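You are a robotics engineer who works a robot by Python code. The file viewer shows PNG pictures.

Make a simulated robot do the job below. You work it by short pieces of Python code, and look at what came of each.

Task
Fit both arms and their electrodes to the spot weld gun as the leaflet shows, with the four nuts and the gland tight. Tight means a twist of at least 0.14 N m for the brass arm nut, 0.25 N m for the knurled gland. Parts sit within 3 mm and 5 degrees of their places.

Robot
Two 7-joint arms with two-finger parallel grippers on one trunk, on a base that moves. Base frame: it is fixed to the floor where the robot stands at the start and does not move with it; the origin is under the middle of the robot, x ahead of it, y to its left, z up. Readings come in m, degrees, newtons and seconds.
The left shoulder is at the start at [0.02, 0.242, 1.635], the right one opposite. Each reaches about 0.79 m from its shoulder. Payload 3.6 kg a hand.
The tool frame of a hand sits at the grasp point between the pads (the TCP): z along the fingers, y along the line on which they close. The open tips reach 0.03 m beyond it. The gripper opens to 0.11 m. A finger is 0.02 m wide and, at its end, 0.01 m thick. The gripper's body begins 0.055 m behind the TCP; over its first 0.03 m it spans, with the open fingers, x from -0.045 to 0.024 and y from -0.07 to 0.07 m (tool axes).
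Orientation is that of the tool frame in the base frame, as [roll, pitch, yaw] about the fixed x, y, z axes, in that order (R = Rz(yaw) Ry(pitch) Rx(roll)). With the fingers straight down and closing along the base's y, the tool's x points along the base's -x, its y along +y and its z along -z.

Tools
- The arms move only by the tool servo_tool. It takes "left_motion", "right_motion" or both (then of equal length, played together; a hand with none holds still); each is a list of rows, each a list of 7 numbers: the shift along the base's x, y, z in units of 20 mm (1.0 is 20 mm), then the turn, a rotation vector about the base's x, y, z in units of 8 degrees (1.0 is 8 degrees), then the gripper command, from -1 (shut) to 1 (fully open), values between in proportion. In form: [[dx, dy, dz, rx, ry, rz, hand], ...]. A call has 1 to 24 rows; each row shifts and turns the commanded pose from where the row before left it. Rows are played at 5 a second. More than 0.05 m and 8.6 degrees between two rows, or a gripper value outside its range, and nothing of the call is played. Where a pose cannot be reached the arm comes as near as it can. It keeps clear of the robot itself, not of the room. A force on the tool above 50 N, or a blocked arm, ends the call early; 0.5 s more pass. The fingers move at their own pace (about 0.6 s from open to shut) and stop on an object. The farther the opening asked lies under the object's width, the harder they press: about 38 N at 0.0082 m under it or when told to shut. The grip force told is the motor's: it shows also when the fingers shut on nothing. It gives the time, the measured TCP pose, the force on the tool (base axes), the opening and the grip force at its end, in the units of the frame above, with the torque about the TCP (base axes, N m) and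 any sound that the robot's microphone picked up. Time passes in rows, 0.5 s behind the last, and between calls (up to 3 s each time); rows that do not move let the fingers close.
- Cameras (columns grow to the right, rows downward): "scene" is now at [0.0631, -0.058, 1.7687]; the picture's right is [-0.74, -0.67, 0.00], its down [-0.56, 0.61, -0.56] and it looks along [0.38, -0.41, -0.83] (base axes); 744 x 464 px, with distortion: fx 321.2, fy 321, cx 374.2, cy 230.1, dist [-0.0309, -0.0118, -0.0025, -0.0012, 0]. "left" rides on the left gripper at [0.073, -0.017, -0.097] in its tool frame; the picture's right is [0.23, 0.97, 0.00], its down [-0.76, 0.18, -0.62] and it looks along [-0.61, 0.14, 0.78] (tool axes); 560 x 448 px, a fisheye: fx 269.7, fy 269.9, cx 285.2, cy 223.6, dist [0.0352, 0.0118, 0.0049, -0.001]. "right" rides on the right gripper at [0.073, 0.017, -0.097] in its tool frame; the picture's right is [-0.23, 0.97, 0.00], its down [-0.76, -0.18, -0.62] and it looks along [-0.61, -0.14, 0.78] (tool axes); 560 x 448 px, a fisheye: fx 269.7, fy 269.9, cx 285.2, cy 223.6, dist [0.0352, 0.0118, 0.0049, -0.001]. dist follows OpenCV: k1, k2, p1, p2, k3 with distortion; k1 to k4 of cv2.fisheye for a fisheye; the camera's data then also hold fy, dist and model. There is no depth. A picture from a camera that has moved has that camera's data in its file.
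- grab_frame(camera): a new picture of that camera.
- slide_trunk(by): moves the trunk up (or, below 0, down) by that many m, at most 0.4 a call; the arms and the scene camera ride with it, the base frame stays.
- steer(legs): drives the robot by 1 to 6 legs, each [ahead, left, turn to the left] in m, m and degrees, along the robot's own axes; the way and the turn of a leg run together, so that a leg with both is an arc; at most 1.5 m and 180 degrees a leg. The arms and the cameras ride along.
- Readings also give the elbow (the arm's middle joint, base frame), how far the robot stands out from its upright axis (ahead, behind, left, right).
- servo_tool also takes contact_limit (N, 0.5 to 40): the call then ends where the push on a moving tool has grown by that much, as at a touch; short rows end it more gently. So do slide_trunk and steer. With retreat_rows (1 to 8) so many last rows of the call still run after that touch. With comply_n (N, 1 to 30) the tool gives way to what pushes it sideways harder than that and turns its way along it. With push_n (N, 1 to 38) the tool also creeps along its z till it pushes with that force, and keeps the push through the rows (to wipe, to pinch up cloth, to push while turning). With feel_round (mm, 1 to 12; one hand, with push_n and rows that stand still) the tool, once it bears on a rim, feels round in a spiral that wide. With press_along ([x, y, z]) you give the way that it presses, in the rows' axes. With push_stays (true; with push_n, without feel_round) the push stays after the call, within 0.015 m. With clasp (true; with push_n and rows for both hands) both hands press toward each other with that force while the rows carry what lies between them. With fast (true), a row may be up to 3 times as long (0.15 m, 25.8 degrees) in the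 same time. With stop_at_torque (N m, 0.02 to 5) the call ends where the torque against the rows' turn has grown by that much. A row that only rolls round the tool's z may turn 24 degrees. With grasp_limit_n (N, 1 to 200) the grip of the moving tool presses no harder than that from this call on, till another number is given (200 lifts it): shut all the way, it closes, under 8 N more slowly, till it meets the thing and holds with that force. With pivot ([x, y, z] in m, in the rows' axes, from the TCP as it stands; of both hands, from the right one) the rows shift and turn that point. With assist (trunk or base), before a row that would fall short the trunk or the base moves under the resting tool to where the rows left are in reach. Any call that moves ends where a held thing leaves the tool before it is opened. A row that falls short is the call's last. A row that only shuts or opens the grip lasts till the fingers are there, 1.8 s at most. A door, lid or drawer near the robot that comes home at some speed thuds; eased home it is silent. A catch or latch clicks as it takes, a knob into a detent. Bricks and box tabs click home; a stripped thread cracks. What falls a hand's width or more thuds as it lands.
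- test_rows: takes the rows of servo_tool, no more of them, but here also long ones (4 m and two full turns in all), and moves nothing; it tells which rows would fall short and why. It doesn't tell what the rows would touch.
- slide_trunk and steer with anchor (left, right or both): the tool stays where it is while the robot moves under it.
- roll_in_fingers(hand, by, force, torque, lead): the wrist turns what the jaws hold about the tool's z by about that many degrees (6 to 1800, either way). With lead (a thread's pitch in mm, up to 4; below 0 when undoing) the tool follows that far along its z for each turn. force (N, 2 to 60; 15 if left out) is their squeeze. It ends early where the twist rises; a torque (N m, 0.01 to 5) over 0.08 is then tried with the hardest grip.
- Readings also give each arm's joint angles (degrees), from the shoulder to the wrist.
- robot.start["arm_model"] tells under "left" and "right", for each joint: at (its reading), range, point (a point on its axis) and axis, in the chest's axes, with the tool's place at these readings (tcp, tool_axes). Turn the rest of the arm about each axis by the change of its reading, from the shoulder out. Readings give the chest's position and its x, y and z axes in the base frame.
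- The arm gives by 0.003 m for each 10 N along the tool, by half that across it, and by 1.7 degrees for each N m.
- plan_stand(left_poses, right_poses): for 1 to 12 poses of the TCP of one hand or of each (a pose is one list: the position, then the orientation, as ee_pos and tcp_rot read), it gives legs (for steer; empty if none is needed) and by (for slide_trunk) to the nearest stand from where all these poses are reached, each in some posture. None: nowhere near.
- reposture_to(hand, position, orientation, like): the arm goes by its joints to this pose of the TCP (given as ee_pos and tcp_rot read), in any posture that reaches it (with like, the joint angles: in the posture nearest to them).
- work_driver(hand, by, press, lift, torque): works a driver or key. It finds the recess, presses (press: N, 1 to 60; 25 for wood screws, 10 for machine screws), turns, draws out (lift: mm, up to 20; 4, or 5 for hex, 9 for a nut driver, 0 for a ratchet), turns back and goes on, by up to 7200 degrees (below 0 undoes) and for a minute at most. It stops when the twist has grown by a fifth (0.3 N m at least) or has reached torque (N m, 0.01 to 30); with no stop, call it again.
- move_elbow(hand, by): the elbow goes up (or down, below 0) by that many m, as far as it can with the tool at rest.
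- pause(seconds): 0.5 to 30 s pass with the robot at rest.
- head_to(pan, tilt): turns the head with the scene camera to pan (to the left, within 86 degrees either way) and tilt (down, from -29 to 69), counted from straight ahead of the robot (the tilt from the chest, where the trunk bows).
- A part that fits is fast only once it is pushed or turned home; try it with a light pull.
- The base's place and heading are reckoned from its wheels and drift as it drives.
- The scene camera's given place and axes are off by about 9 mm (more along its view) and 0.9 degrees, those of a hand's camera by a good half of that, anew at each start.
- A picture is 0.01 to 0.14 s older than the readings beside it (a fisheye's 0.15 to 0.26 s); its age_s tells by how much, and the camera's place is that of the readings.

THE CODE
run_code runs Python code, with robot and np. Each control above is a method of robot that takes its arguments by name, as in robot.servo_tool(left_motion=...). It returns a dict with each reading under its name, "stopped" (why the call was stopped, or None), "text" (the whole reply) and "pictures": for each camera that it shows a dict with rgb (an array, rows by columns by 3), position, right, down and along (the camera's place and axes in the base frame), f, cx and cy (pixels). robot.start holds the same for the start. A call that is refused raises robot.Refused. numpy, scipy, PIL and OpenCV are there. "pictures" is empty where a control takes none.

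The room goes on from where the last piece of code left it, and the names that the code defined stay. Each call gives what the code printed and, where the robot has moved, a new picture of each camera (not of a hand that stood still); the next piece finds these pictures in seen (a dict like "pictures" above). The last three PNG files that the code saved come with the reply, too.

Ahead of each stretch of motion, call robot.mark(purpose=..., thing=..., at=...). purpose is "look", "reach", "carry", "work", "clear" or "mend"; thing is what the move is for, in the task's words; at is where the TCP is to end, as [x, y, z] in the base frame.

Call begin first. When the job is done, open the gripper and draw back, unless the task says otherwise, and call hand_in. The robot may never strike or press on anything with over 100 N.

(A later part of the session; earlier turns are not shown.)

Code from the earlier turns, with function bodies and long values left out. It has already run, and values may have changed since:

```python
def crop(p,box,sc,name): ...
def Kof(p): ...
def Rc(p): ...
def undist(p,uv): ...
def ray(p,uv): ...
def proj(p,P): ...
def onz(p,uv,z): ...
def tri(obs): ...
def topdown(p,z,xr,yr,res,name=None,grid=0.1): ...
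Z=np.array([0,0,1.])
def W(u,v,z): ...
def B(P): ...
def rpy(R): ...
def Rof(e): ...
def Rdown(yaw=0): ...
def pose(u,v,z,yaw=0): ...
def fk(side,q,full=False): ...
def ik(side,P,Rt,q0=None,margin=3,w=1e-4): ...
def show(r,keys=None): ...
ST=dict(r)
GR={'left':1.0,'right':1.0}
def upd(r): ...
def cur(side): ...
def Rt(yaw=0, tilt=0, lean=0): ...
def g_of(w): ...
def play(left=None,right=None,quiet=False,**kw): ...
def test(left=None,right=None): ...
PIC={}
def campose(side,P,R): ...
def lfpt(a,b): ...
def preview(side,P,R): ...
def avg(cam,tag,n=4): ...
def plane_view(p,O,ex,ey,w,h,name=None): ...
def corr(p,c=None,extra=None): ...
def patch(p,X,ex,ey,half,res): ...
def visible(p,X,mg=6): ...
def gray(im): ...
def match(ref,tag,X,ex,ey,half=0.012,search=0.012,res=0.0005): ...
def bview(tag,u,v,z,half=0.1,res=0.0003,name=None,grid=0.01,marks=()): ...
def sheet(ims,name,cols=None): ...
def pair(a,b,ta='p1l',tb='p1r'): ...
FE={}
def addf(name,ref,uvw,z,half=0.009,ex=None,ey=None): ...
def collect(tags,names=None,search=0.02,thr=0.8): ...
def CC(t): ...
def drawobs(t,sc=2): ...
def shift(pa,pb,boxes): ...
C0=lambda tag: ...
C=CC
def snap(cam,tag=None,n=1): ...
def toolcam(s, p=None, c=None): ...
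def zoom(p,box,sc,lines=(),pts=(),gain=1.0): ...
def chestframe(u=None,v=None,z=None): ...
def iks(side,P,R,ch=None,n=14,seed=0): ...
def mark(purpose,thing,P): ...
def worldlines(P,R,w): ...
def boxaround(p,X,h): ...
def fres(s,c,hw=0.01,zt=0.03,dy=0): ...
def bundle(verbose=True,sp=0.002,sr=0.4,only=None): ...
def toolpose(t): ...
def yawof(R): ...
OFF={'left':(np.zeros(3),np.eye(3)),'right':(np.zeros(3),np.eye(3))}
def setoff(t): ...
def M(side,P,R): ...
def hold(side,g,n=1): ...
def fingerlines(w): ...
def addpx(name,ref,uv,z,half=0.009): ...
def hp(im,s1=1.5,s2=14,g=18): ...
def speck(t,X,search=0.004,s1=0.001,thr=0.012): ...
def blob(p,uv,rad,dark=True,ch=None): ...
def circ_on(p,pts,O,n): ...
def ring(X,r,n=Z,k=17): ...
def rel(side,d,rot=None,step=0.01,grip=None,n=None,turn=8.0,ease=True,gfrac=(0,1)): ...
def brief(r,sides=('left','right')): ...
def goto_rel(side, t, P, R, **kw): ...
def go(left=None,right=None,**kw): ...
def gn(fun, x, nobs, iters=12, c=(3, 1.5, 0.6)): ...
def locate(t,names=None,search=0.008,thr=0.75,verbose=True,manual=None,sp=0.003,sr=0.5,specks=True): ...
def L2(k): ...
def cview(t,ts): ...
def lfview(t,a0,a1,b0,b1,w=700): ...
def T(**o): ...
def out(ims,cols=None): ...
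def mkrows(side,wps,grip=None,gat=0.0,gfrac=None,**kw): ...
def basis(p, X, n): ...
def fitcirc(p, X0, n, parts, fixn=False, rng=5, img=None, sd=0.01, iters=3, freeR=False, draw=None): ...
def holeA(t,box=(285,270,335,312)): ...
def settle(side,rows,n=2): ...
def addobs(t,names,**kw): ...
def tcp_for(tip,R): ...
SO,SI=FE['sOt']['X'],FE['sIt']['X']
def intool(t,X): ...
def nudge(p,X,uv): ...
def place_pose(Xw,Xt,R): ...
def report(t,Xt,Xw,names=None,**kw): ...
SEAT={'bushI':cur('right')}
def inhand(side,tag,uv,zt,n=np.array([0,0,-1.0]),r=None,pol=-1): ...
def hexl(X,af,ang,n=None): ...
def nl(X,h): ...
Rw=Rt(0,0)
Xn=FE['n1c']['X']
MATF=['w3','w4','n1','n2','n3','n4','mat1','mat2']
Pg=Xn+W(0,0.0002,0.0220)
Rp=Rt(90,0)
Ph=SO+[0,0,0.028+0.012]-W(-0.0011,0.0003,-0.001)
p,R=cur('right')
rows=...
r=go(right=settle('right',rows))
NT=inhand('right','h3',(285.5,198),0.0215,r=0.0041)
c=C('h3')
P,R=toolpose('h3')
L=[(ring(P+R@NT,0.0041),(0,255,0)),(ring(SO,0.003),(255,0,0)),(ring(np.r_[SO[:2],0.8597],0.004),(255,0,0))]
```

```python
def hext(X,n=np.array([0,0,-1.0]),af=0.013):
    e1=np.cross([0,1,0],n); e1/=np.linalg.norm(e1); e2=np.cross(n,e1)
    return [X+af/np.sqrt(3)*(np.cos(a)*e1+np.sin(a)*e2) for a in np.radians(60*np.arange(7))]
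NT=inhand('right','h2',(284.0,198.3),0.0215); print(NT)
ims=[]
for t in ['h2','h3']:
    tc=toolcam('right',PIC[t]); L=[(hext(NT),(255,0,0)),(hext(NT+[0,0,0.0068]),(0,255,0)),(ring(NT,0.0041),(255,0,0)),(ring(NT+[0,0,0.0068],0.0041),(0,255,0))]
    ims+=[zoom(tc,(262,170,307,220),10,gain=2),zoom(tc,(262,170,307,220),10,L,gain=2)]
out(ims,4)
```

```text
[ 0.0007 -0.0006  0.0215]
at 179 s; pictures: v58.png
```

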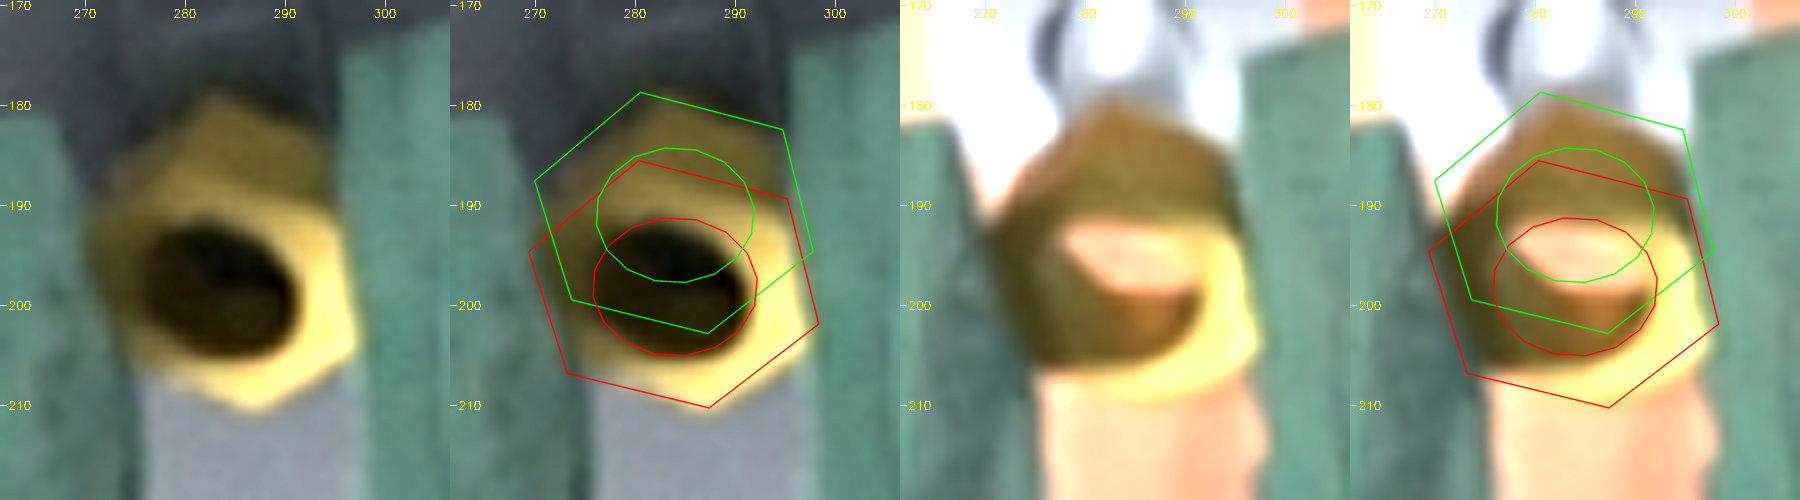

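```python
NT=np.array([0.0005,-0.0006,0.0215])
p,R=cur('right'); mark('carry','brass arm nut',p+W(0.0005,0.0014,-0.013))
rows=mkrows('right',[(p+W(0.0006,0.0013,-0.007),Rt(90,0))],n=2,ease=False)+[[0,0,-0.075,0,0,0,GR['right']] for i in range(8)]
r=go(right=settle('right',rows),contact_limit=3)
snap('right','h4',2)
e=report('h4',NT,SO,None)
c=C('h4'); P,R=toolpose('h4')
L=[(ring(P+R@NT,0.0041),(0,255,0)),(ring(SO,0.003),(255,0,0)),(ring(np.r_[SO[:2],0.8597],0.004),(255,0,0))]
out([zoom(c,(250,150,320,220),10,gain=1.4),zoom(c,(250,150,320,220),10,L,gain=1.4)],2)
```

```text
right uvz [ 0.8377 -0.2614  0.8912] yaw 90.1 z_t [-0.007  0.003 -1.   ] F [-0.9 -0.8  0.5] T [ 0.07  0.01 -0.01] w 0.0123 gf 24.1 q [72, 2, -89, 56, 99, -93, -6] elb [ 0.66 -0.48  1.15]
 t 181.7 stopped: stopped in row 12 (right hand): the force on the tool changed by as much as was asked; the {'left_mean force': [-0.04, -0.13, -0.43], 'right_mean force': [-1.61, 1.95, -0.1], 'stops so far': '1, the hardest at 66 N'}
h4 7 {'L30': 0.1, 'L31': 0.1, 'L40': 0.0, 'scF': 0.1, 'scN': 0.3, 'k1': 0.4, 'k5': 0.8}
off right [-1.4  0.7 -1.2] [ 0.08 -0.17  0.01]
part - target (mm) [ 0.42  0.1  -1.2 ]
at 182 s; pictures: scene, right, v59.png
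```

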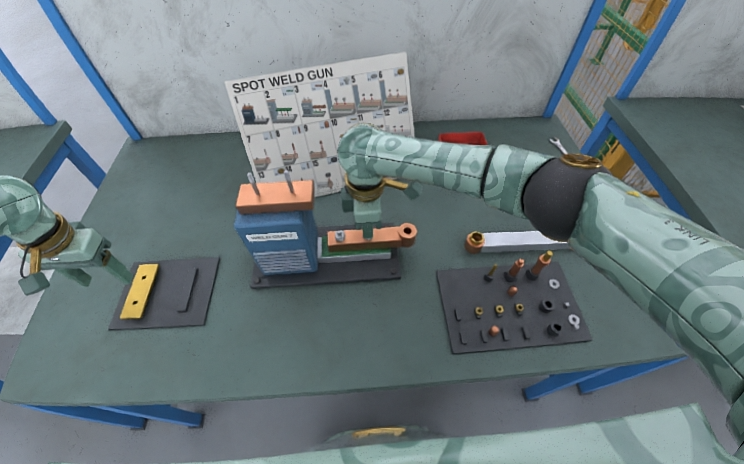

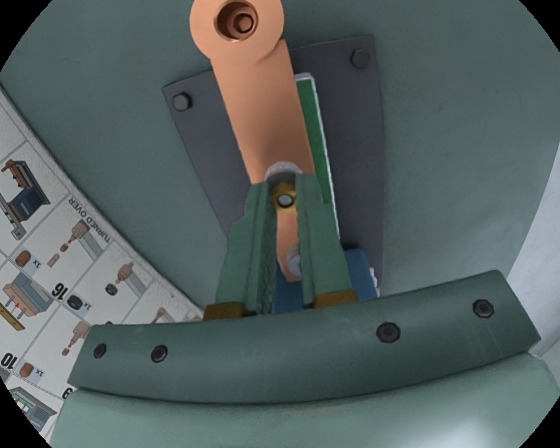

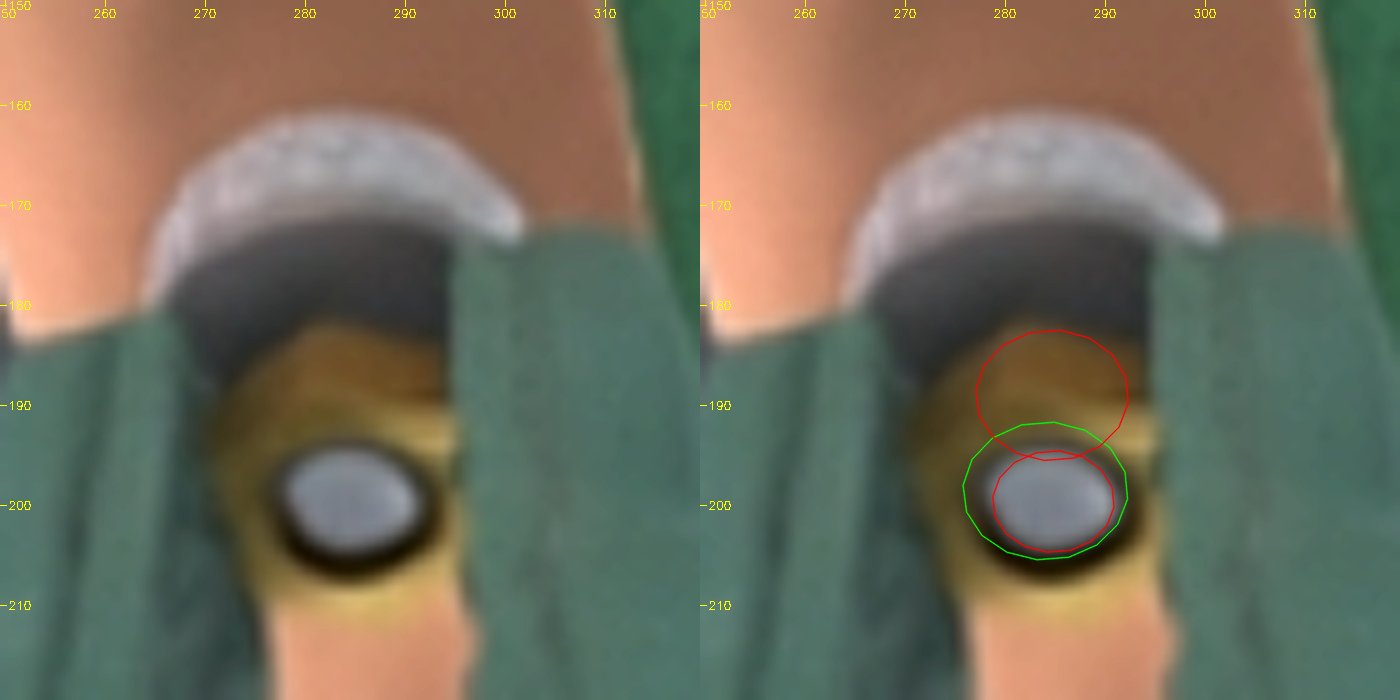

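```python
p,R=cur('right'); mark('work','brass arm nut',p-[0,0,0.003])
r=upd(robot.roll_in_fingers(hand='right',by=180,force=20,lead=1.25,torque=0.25))
brief(r,['right']); print(r['text'][-900:])
GR['right']=g_of(ST['right_grip_width'])
snap('right','h5',2)
e=report('h5',NT,SO,None)
c=C('h5')
L=[(ring(SO,0.003),(255,0,0)),(ring(np.r_[SO[:2],0.8597],0.0112),(255,0,0))]
out([zoom(c,(250,150,320,220),10,gain=1.4),zoom(c,(250,150,320,220),10,L,gain=1.4)],2)
```

```text
right uvz [ 0.8368 -0.2609  0.8902] yaw 90.1 z_t [-0.004  0.01  -1.   ] F [ 0.3 -0.6 -0.7] T [ 0.02  0.01 -0.02] w 0.0212 gf 0.0 q [68, 3, -82, 57, 94, -97, -6] elb [ 0.65 -0.48  1.14]
 t 195.6 stopped:  {'left_mean force': [-0.07, 0.08, -0.17], 'right_mean force': [0.16, 0.15, -0.19], 'stops so far': '1, the hardest at 66 N', 'fingers rolled': 180.0, 'strokes': 3}
-0.17]
left_wrist_torque: [0.02, 0.03, -0.02]
left_grip_width: 0.0702
left_gripper_force: 0.0
left_joint angles: [86.2, 70.6, -109.3, 86.9, 109.1, -74.3, 37.5]
left_elbow: [0.5574, 0.0911, 1.2427]
right_ee_pos: [0.6971, -0.5314, 0.8902]
right_tcp_rot: [179.8, 0.6, -109.9]
right_force: [0.1, -0.7, -0.7]
right_mean force: [0.16, 0.15, -0.19]
right_wrist_torque: [0.02, 0.0, -0.02]
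right_grip_width: 0.0212
right_gripper_force: 0.0
right_joint angles: [68.4, 2.7, -81.7, 57.1, 94.3, -97.3, -5.8]
right_elbow: [0.4498, -0.6726, 1.1367]
trunk travel left (down, up): [-0.387, 0.376]
robot x, y, heading: [0.2161, -0.3468, -19.5]
stands out: [0.574, 0.316, 0.59, 0.301]
chest position: [0.242, -0.3573, 1.2729]
chest axes: [[0.9385, -0.3356, -0.0814], [0.3367, 0.9416, -0.0002], [0.0768, -0.0272, 0.9967]]
head pan, tilt: [-5.1, 54.9]
stops so far: 1, the hardest at 66 N
fingers rolled: 180.0
strokes: 3
h5 7 {'L30': 0.0, 'L31': 0.1, 'L40': 0.1, 'scF': 0.2, 'scN': 0.2, 'k1': 0.2, 'k5': 0.3}
off right [-1.1 -0.3 -0.6] [-0.05 -0.12 -0.01]
part - target (mm) [-0.15 -0.32 -1.65]
at 196 s; pictures: scene, right, v60.png
```

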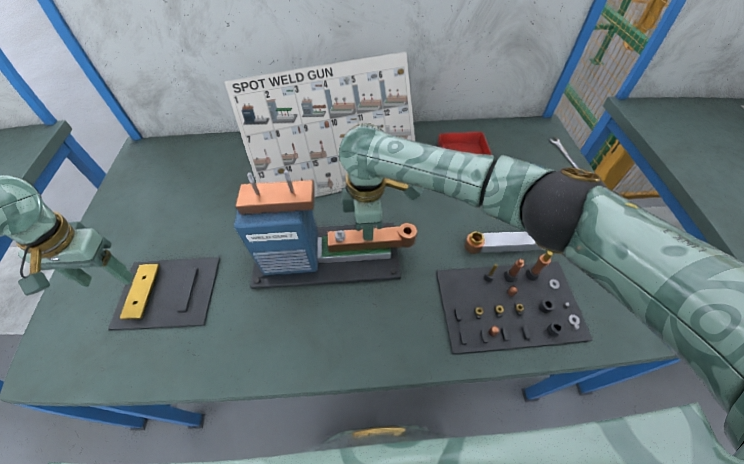

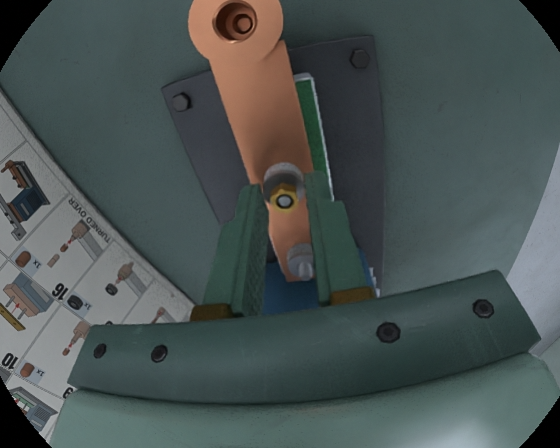

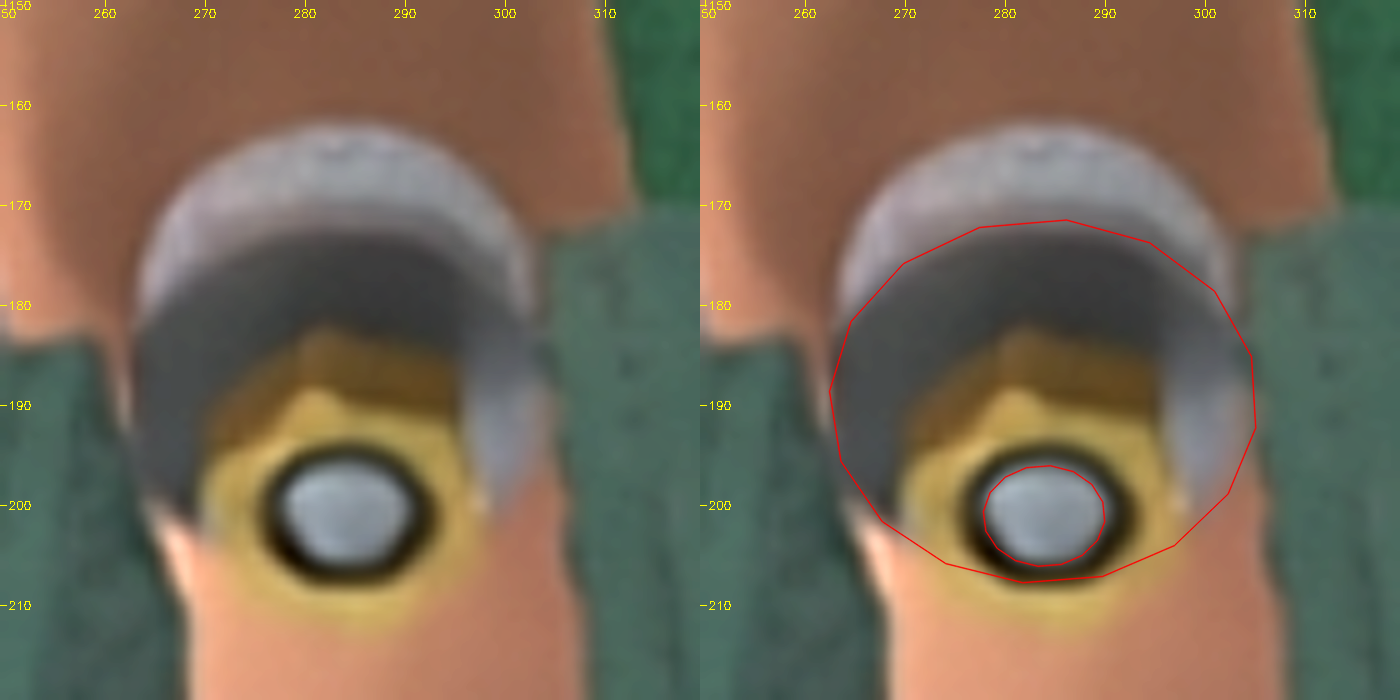

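```python
r=upd(robot.roll_in_fingers(hand='right',by=1200,force=20,lead=0.5,torque=0.28))
brief(r,['right']); print(r['stopped'])
GR['right']=g_of(ST['right_grip_width'])
snap('right','h6',2)
e=report('h6',NT,SO,None)
c=C('h6')
L=[(ring(SO,0.003),(255,0,0)),(ring(np.r_[SO[:2],0.8597],0.0112),(255,0,0)),(ring(np.r_[SO[:2],0.8665],0.0075),(0,255,0))]
out([zoom(c,(250,150,320,220),10,gain=1.4),zoom(c,(250,150,320,220),10,L,gain=1.4)],2)
```

```text
right uvz [ 0.8364 -0.2626  0.8901] yaw -30.8 z_t [-0.002  0.02  -1.   ] F [-0.3  0.1 -0.2] T [ 0.   -0.01 -0.03] w 0.0212 gf 0.0 q [49, -7, -40, 58, 64, -119, 109] elb [ 0.6  -0.44  1.07]
 t 259.8 stopped:  {'left_mean force': [-0.21, 0.23, -0.02], 'right_mean force': [0.31, 0.33, -0.36], 'stops so far': '1, the hardest at 66 N', 'fingers rolled': 1200.0, 'strokes': 8}
None
h6 5 {'L20': 0.1, 'mat1': 1.5, 'k1': 0.1, 'k2': 0.1, 'k4': 0.3}
off right [-0.8  0.3 -1.7] [-0.08 -0.02 -0.09]
part - target (mm) [-1.55 -0.85 -2.8 ]
at 260 s; pictures: scene, right, v61.png
```

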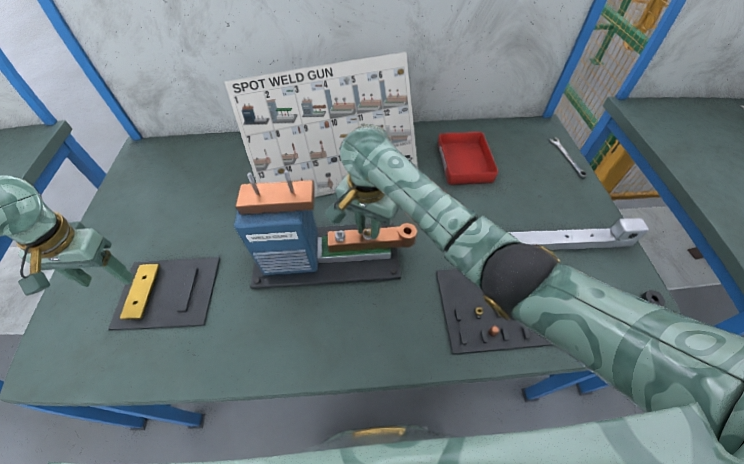

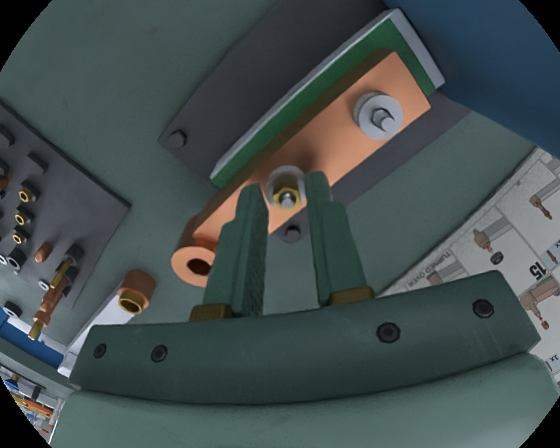

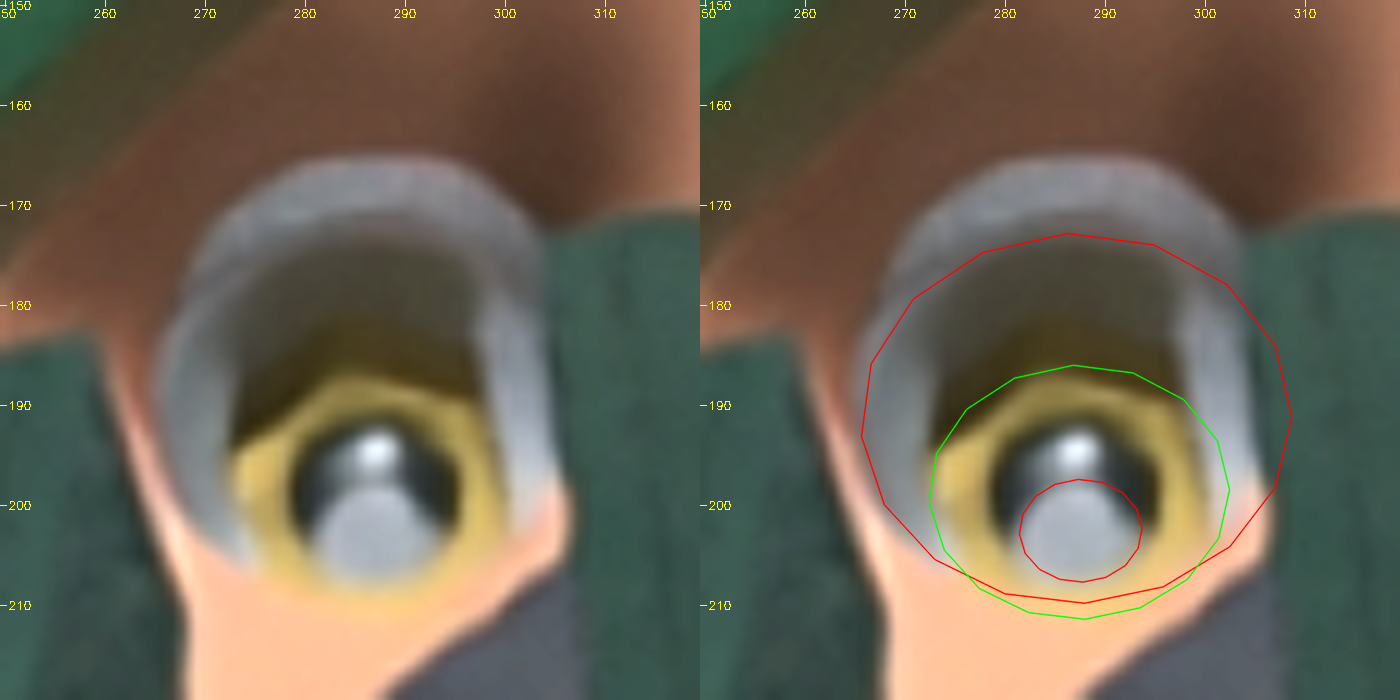

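```python
def rollrows(side,deg,per,g,R=None):
    R=cur(side)[1] if R is None else R; n=int(np.ceil(abs(deg)/per-1e-6)); a=R[:,2]*deg/n/8
    return [[0,0,0,*map(float,a),float(g)] for i in range(n)]
def tz(side): return float(np.array(ST[side+'_wrist_torque'])@cur(side)[1][:,2])
go_=g_of(0.0215)
p,R=cur('right'); Rn=Rt(yawof(R),0)
rows=mkrows('right',[(W(0.8368,-0.2614,0.8900),Rn)],n=1,ease=False,grip=go_)+rollrows('right',-120,24,go_,Rn)+hold('right',go_,1)
r=go(right=rows)
r=play(right=hold('right',-1,1),grasp_limit_n=200)
r=play(right=rollrows('right',120,12,-1),stop_at_torque=0.2); print(tz('right'),r['stopped'])
snap('right','h7',2)
out([zoom(C('h7'),(250,150,320,220),10,gain=1.4)],1)
```

```text
right uvz [ 0.8379 -0.2605  0.8897] yaw 89.4 z_t [ 0.005 -0.    -1.   ] F [0.7 1.  0.5] T [0.01 0.05 0.  ] w 0.0212 gf 0.0 q [55, -3, -53, 57, 74, -114, -7] elb [ 0.62 -0.45  1.09]
 t 261.4 stopped:  {'stops so far': '1, the hardest at 66 N'}
right uvz [ 0.8379 -0.2607  0.8896] yaw 89.4 z_t [ 0.003 -0.    -1.   ] F [-2.4  0.3  2.5] T [-0.03 -0.04  0.01] w 0.0123 gf 38.1 q [55, -3, -53, 56, 74, -114, -7] elb [ 0.62 -0.45  1.09]
 t 262.0 stopped:  {'left_mean force': [0.09, -0.2, 0.05], 'right_mean force': [-1.31, 0.61, 1.42], 'stops so far': '1, the hardest at 66 N'}
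right uvz [ 0.8388 -0.2619  0.8876] yaw -30.6 z_t [ 0.001 -0.002 -1.   ] F [ 2.7 -0.6 -0.5] T [-0.11  0.02  0.12] w 0.0123 gf 37.8 q [49, -8, -39, 57, 62, -120, 109] elb [ 0.6  -0.43  1.07]
 t 264.8 stopped:  {'stops so far': '1, the hardest at 66 N'}
-0.12012293732158763 None
at 265 s; pictures: scene, right, v62.png
```

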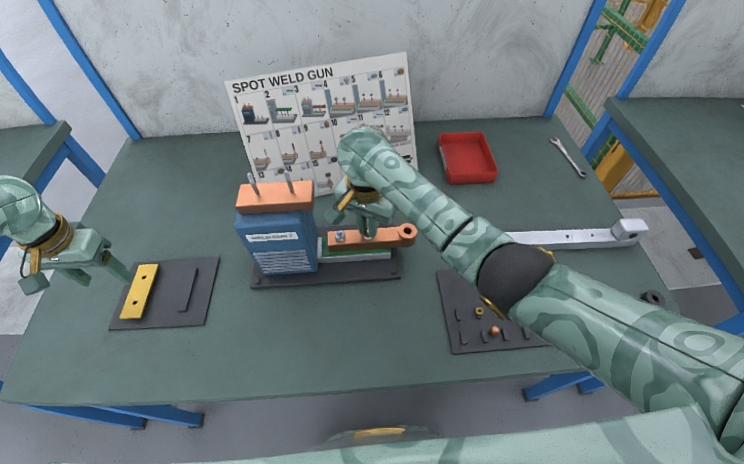

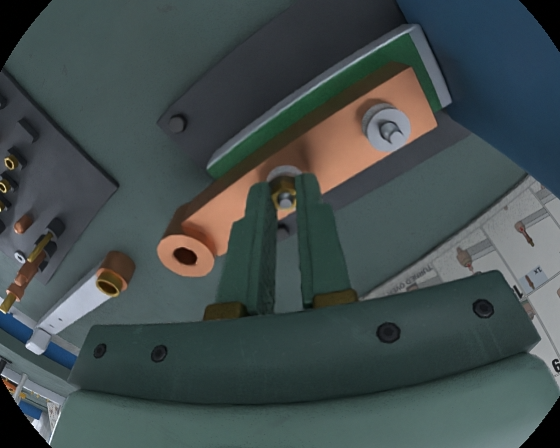

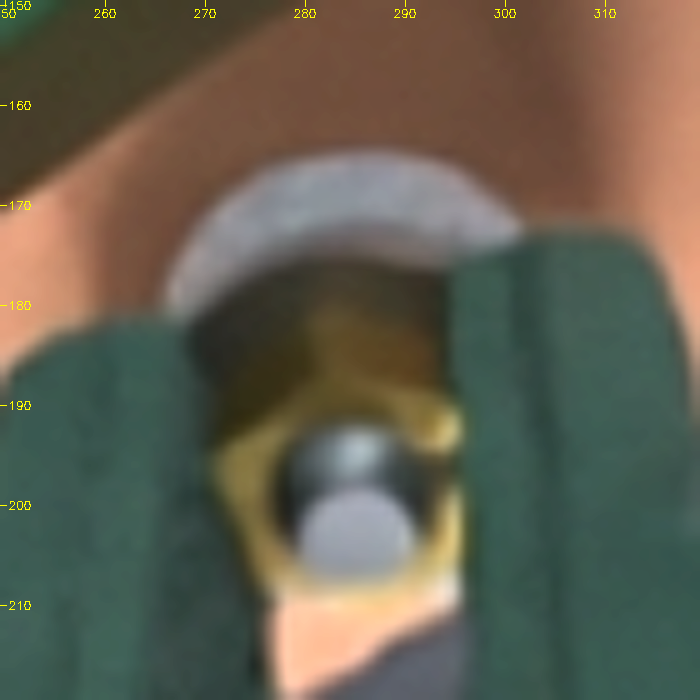

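```python
r=play(right=rollrows('right',24,3,-1),stop_at_torque=0.18); print(tz('right'),r['stopped'])
```

```text
right uvz [ 0.8386 -0.2621  0.8875] yaw -54.4 z_t [ 0.001 -0.004 -1.   ] F [-1.8 -3.5  0.8] T [-0.02  0.02  0.11] w 0.0123 gf 37.9 q [49, -10, -36, 56, 60, -121, 132] elb [ 0.6  -0.43  1.07]
 t 266.6 stopped:  {'stops so far': '1, the hardest at 66 N'}
-0.11010668138499527 None
at 267 s; pictures: scene, right
```

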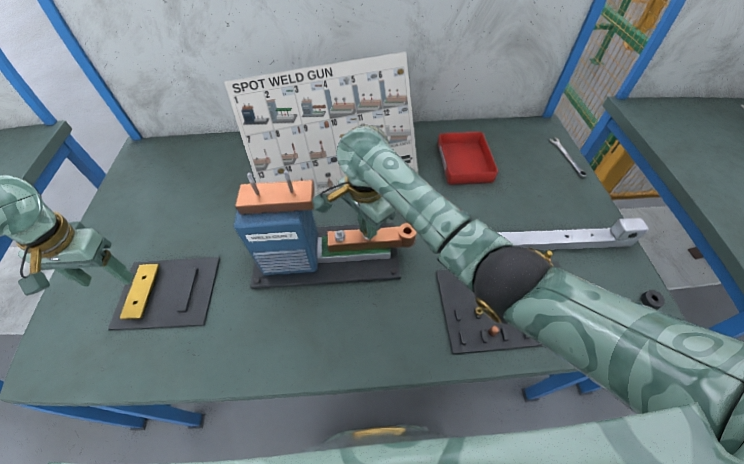

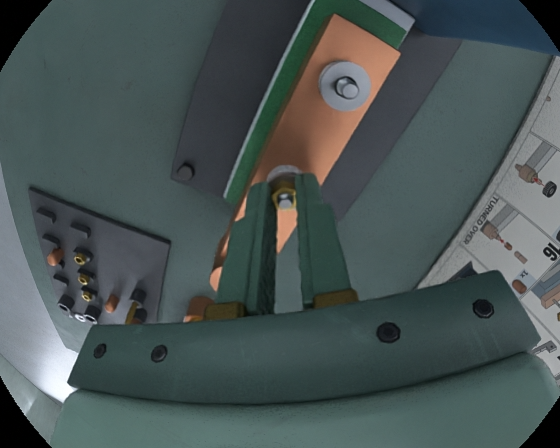

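```python
p,R=cur('right')
play(right=hold('right',go_,1),quiet=True)
rows=rel('right',(-0.0005,0.0005,0.0012),n=1,ease=False,grip=go_)+rollrows('right',-120,24,go_,R)+hold('right',go_,1)
r=go(right=rows)
snap('right','h8',2)
r=play(right=hold('right',-1,1))
r=play(right=rollrows('right',96,6,-1),stop_at_torque=0.25); print(tz('right'),r['stopped'])
snap('right','h9',2)
out([zoom(C('h8'),(250,150,320,220),10,gain=1.4),zoom(C('h9'),(250,150,320,220),10,gain=1.4)],2)
```

```text
right uvz [ 0.8366 -0.2612  0.8904] yaw 65.3 z_t [-0.008 -0.004 -1.   ] F [-0.5  0.1 -0.4] T [0.02 0.01 0.  ] w 0.0208 gf 0.0 q [55, -4, -52, 56, 74, -115, 17] elb [ 0.62 -0.45  1.09]
 t 269.0 stopped:  {'stops so far': '1, the hardest at 66 N'}
right uvz [ 0.837  -0.2613  0.8907] yaw 65.3 z_t [-0.006 -0.005 -1.   ] F [3.6 0.4 0.4] T [-0.06 -0.05  0.07] w 0.0122 gf 38.3 q [55, -4, -52, 56, 73, -115, 17] elb [ 0.62 -0.45  1.09]
 t 269.6 stopped:  {'left_mean force': [-0.26, 0.41, 0.1], 'right_mean force': [1.25, -1.08, -0.34], 'stops so far': '1, the hardest at 66 N'}
right uvz [ 0.8368 -0.2616  0.8907] yaw 62.3 z_t [-0.001 -0.009 -1.   ] F [ 1.6 -0.5  0.8] T [-0.11 -0.06  0.14] w 0.0124 gf 37.9 q [54, -4, -52, 56, 73, -116, 20] elb [ 0.62 -0.45  1.09]
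 t 270.5 stopped: stopped in row 3 (right hand): the torque grew by the amount asked; the commanded pose is  {'stops so far': '1, the hardest at 66 N'}
-0.13933210473870558 stopped in row 3 (right hand): the torque grew by the amount asked; the commanded pose is now the measured one
at 270 s; pictures: scene, right, v63.png
```

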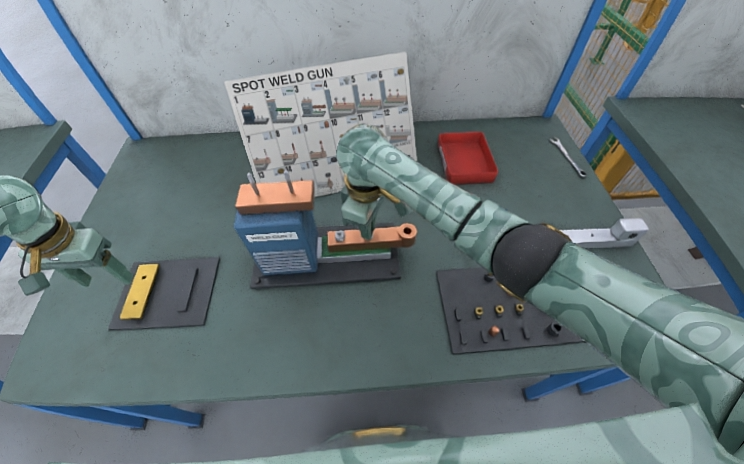

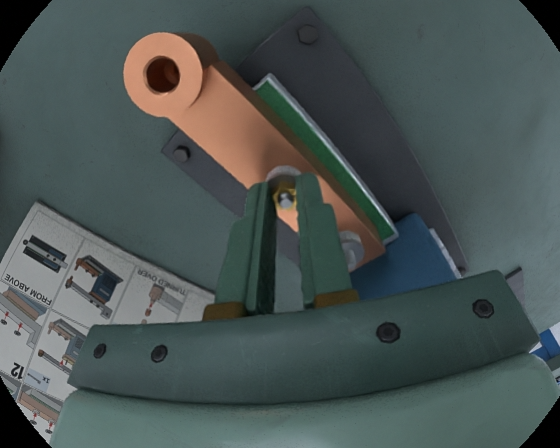

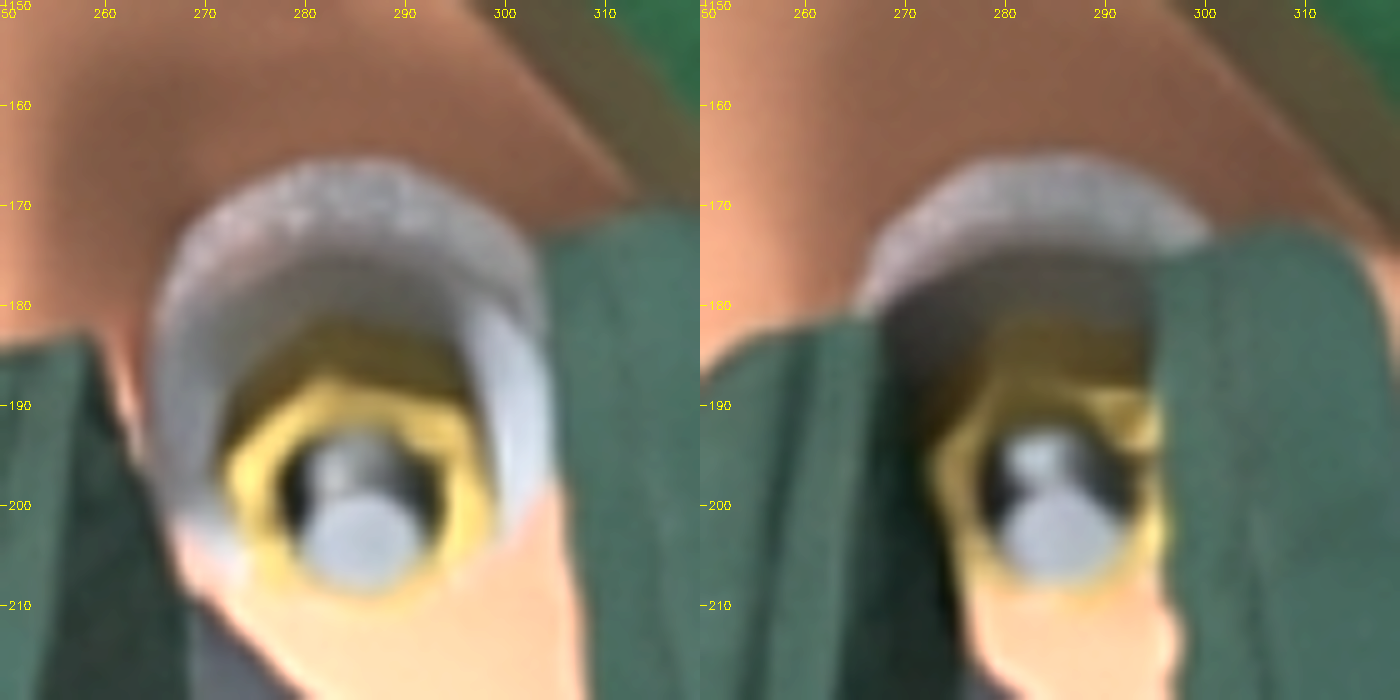

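```python
r=play(right=rollrows('right',10,1,-1),stop_at_torque=0.22); print(tz('right'),r['stopped'])
```

```text
right uvz [ 0.837  -0.2614  0.8907] yaw 62.3 z_t [-0.006 -0.008 -1.   ] F [-0.6 -1.9  1.5] T [-0.06 -0.01  0.18] w 0.0123 gf 38.2 q [54, -4, -52, 56, 73, -115, 20] elb [ 0.62 -0.45  1.09]
 t 271.3 stopped: stopped in row 3 (right hand): the torque grew by the amount asked; the commanded pose is  {'stops so far': '1, the hardest at 66 N'}
-0.17951223127289997 stopped in row 3 (right hand): the torque grew by the amount asked; the commanded pose is now the measured one
at 271 s; pictures: scene
```

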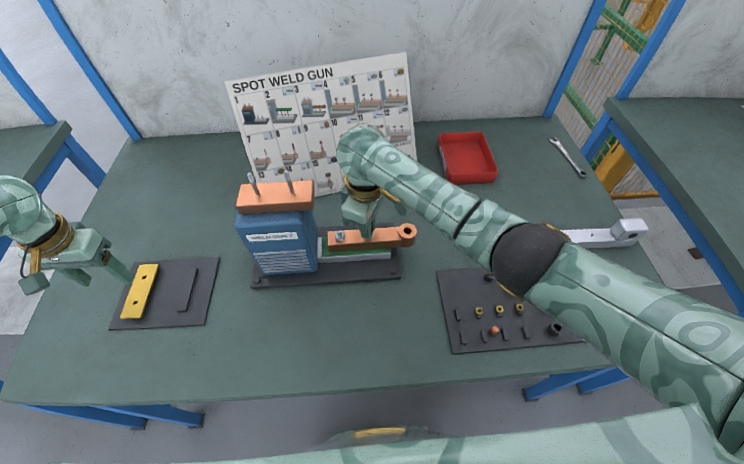

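```python
def boxl(P,R,x0,x1,y0,y1,z0,z1,col=(255,0,0)):
    c=lambda x,y,z:P+R@np.array([x,y,z]); L=[]
    for z in(z0,z1): L.append(([c(x0,y0,z),c(x1,y0,z),c(x1,y1,z),c(x0,y1,z),c(x0,y0,z)],col))
    for x in(x0,x1):
        for y in(y0,y1): L.append(([c(x,y,z0),c(x,y,z1)],col))
    return L
snap('scene','h9s',3); snap('right','h9',1)
ims=[]
for ts,th in [('h9s','h9'),('f0s','f0'),('e0s','e0'),('e3s','e3')]:
    c=C(ts); P,R=PIC[th]['tcp'],PIC[th]['Rt']; uv=proj(c,P+R@np.array([0,0,-0.07])).astype(int)
    bx=(uv[0]-48,uv[1]-45,uv[0]+48,uv[1]+45)
    ims+=[zoom(c,bx,5,gain=1.2),zoom(c,bx,5,boxl(P,R,-0.045,0.024,-0.07,0.07,-0.055,-0.085),gain=1.2)]
c=C('h9s'); P,R=cur('left'); uv=proj(c,P+R@np.array([0,0,-0.07])).astype(int); bx=(uv[0]-48,uv[1]-45,uv[0]+48,uv[1]+45)
ims+=[zoom(c,bx,5,gain=1.2),zoom(c,bx,5,boxl(P,R,-0.045,0.024,-0.07,0.07,-0.055,-0.085),gain=1.2)]
out(ims,4)
```

```text
at 271 s; pictures: v64.png
```

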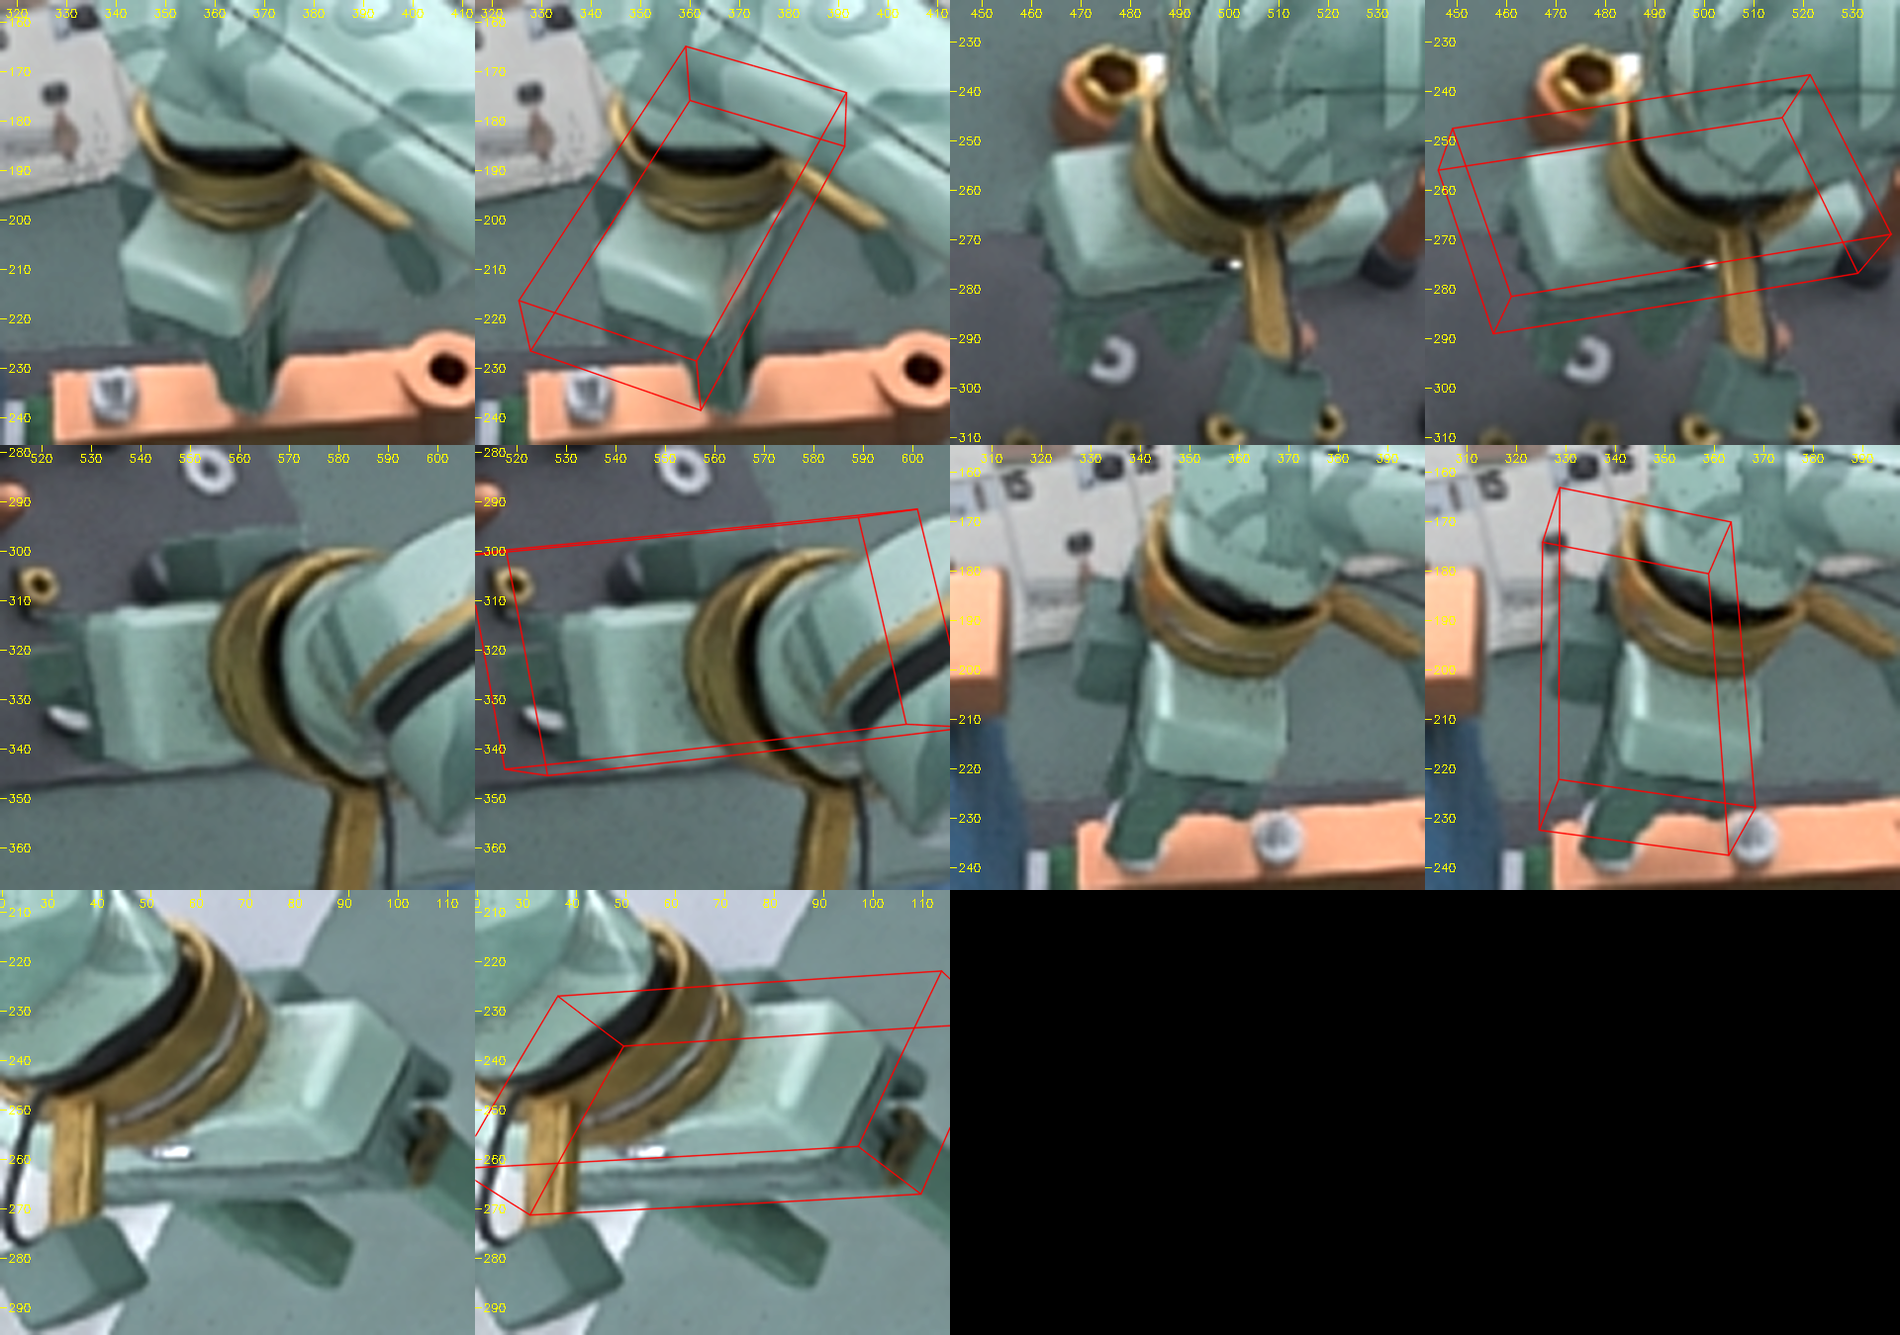

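```python
p,R=cur('right')
mark('clear','brass arm nut',p+W(0,0,0.025))
play(right=hold('right',g_of(0.028),1),quiet=True,grasp_limit_n=30)
Rw=Rt(0,20); Xn=FE['n2c']['X']; NT=np.array([0.0032,-0.0003,0.0238]); Pg=place_pose(Xn,NT,Rw); Ph=Pg+[0,0,0.014]-W(0.0005,0.0003,-0.001)
rows=mkrows('right',[(p+W(0,-0.002,0.025),R),(W(0.795,-0.31,0.922),Rt(48,4)),(W(0.68,-0.455,0.89),Rt(6,17)),(Ph+[0,0,0.018],Rw),(Ph,Rw)],step=0.035)
mark('reach','brass arm nut',Ph)
r=go(right=settle('right',rows))
snap('right','i0',2); snap('scene','i0s',2)
OFF['right']=(W(0.0005,0.0003,-0.001),np.eye(3))
MATF=['w3','w4','n2','n3','n4','mat1']
locate('i0',MATF)
print(intool('i0',Xn))
out([zoom(C('i0'),(220,130,350,230),7,[hexl(Xn,0.013,0)]),zoom(C('i0s'),(310,205,430,275),7)])
```

```text
right uvz [ 0.6638 -0.4731  0.8389] yaw 0.1 z_t [ 0.337 -0.004 -0.941] F [ 0.7  1.2 -0.6] T [ 0.   -0.01  0.02] w 0.0286 gf 0.0 q [4, 38, -36, 122, 45, -99, 77] elb [ 0.39 -0.67  1.01]
 t 274.7 stopped:  {'left_mean force': [-0.18, -0.37, 0.14], 'right_mean force': [0.32, -0.24, -0.36], 'stops so far': '1, the hardest at 66 N'}
i0 5 {'w3': 0.2, 'n2': 0.4, 'n3': 0.2, 'n4': 0.4, 'mat1': 1.3}
off right [ 0.7  0.7 -0.9] [0.2  0.45 0.4 ]
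[ 0.008  -0.0004  0.0354]
at 275 s; pictures: scene, right, v65.png
```

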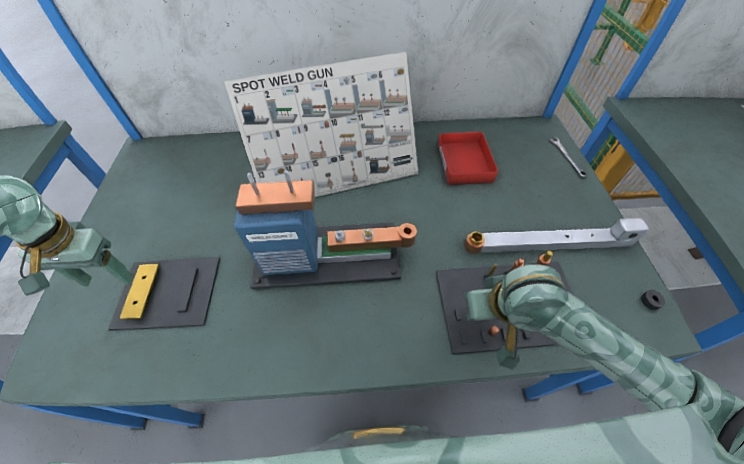

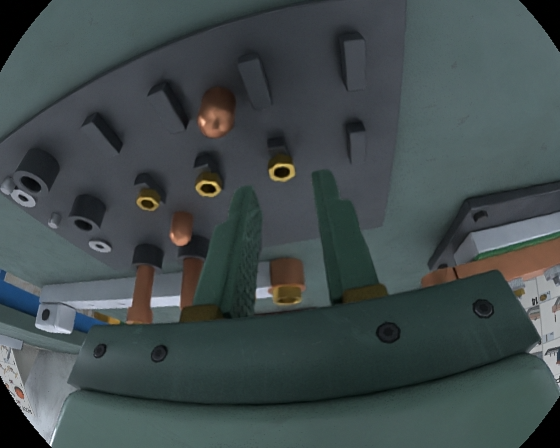

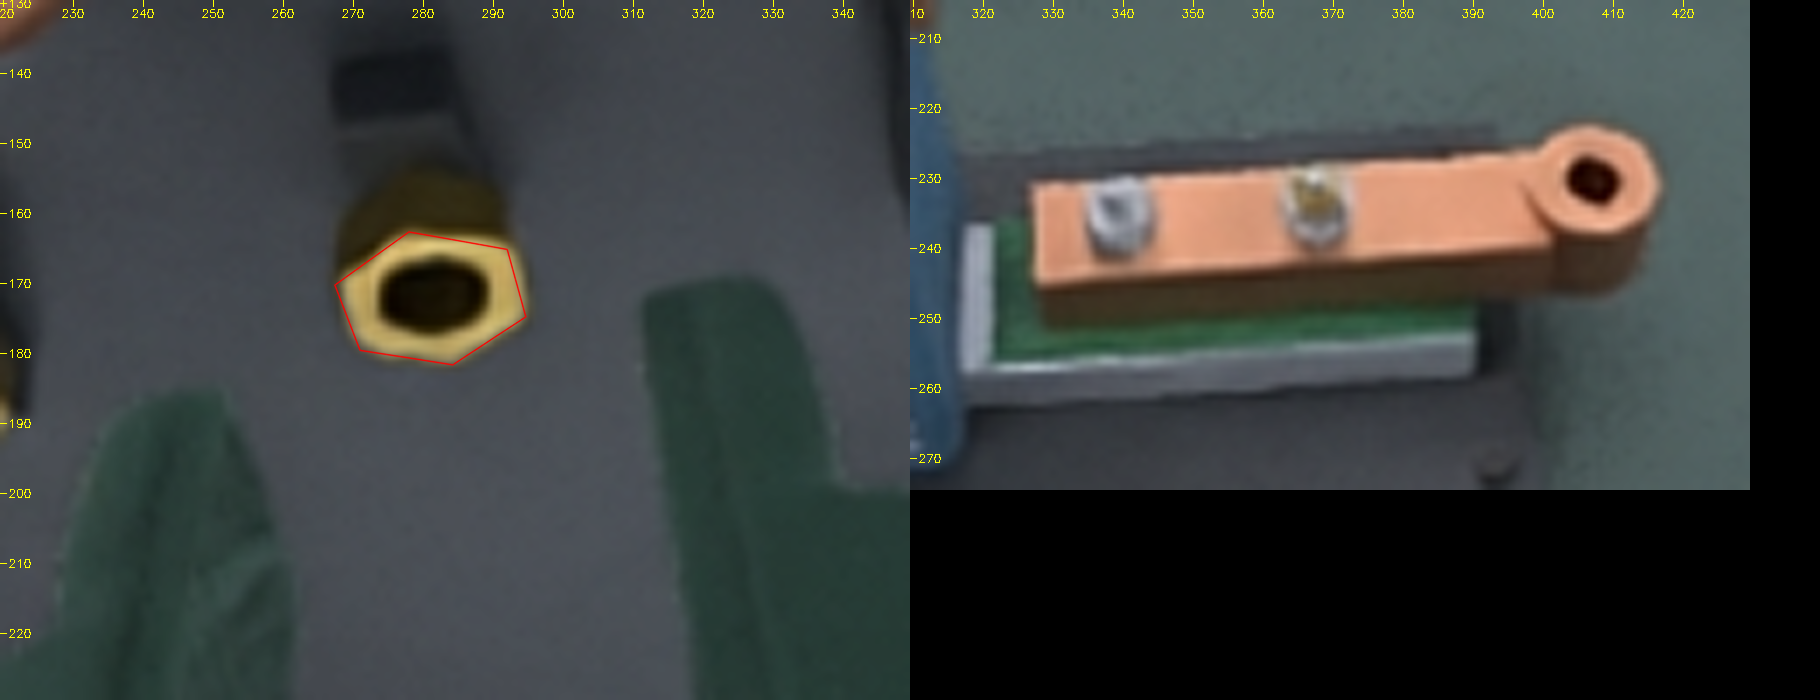

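```python
NT=np.array([0.0024,-0.0004,0.0217]); Pg=place_pose(Xn,NT,Rw); mark('reach','brass arm nut',Pg)
rows=goto_rel('right','i0',Pg,Rw,step=0.006)
r=go(right=settle('right',rows),contact_limit=4)
snap('right','i1',2); locate('i1',MATF)
Xt=intool('i1',Xn); print(Xt)
assert np.abs(Xt-NT).max()<0.002
r=play(right=hold('right',-1,1),grasp_limit_n=30)
snap('right','i2',2)
nW=Rw.T@Z
tc=toolcam('right',PIC['i2'])
out([zoom(C('i1'),(255,165,315,225),10,[hexl(Xn,0.013,0)],gain=1.5),zoom(tc,(255,165,315,225),10,[hext(Xt,nW)],gain=1.5)])
```

```text
right uvz [ 0.6632 -0.4725  0.8241] yaw -0.3 z_t [ 0.352 -0.008 -0.936] F [-0.3 -0.2  0.1] T [0.01 0.01 0.02] w 0.0286 gf 0.0 q [3, 38, -37, 120, 41, -95, 76] elb [ 0.39 -0.67  1.01]
 t 276.1 stopped:  {'left_mean force': [0.0, 0.17, 0.17], 'right_mean force': [0.1, 0.15, 0.28], 'stops so far': '1, the hardest at 66 N'}
i1 5 {'w3': 0.5, 'n2': 0.5, 'n3': 0.1, 'n4': 0.7, 'mat1': 0.5}
off right [-1.7  0.4 -0.4] [0.1  0.72 0.53]
[ 0.0006 -0.0006  0.023 ]
right uvz [ 0.6634 -0.4727  0.8237] yaw -0.4 z_t [ 0.352 -0.005 -0.936] F [-0.4 -1.   0.3] T [-0.02 -0.02  0.02] w 0.0125 gf 27.9 q [3, 38, -37, 120, 41, -94, 76] elb [ 0.39 -0.67  1.01]
 t 277.5 stopped:  {'left_mean force': [-0.1, 0.19, -0.23], 'right_mean force': [0.12, 0.02, 0.16], 'stops so far': '1, the hardest at 66 N'}
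at 278 s; pictures: scene, right, v66.png
```

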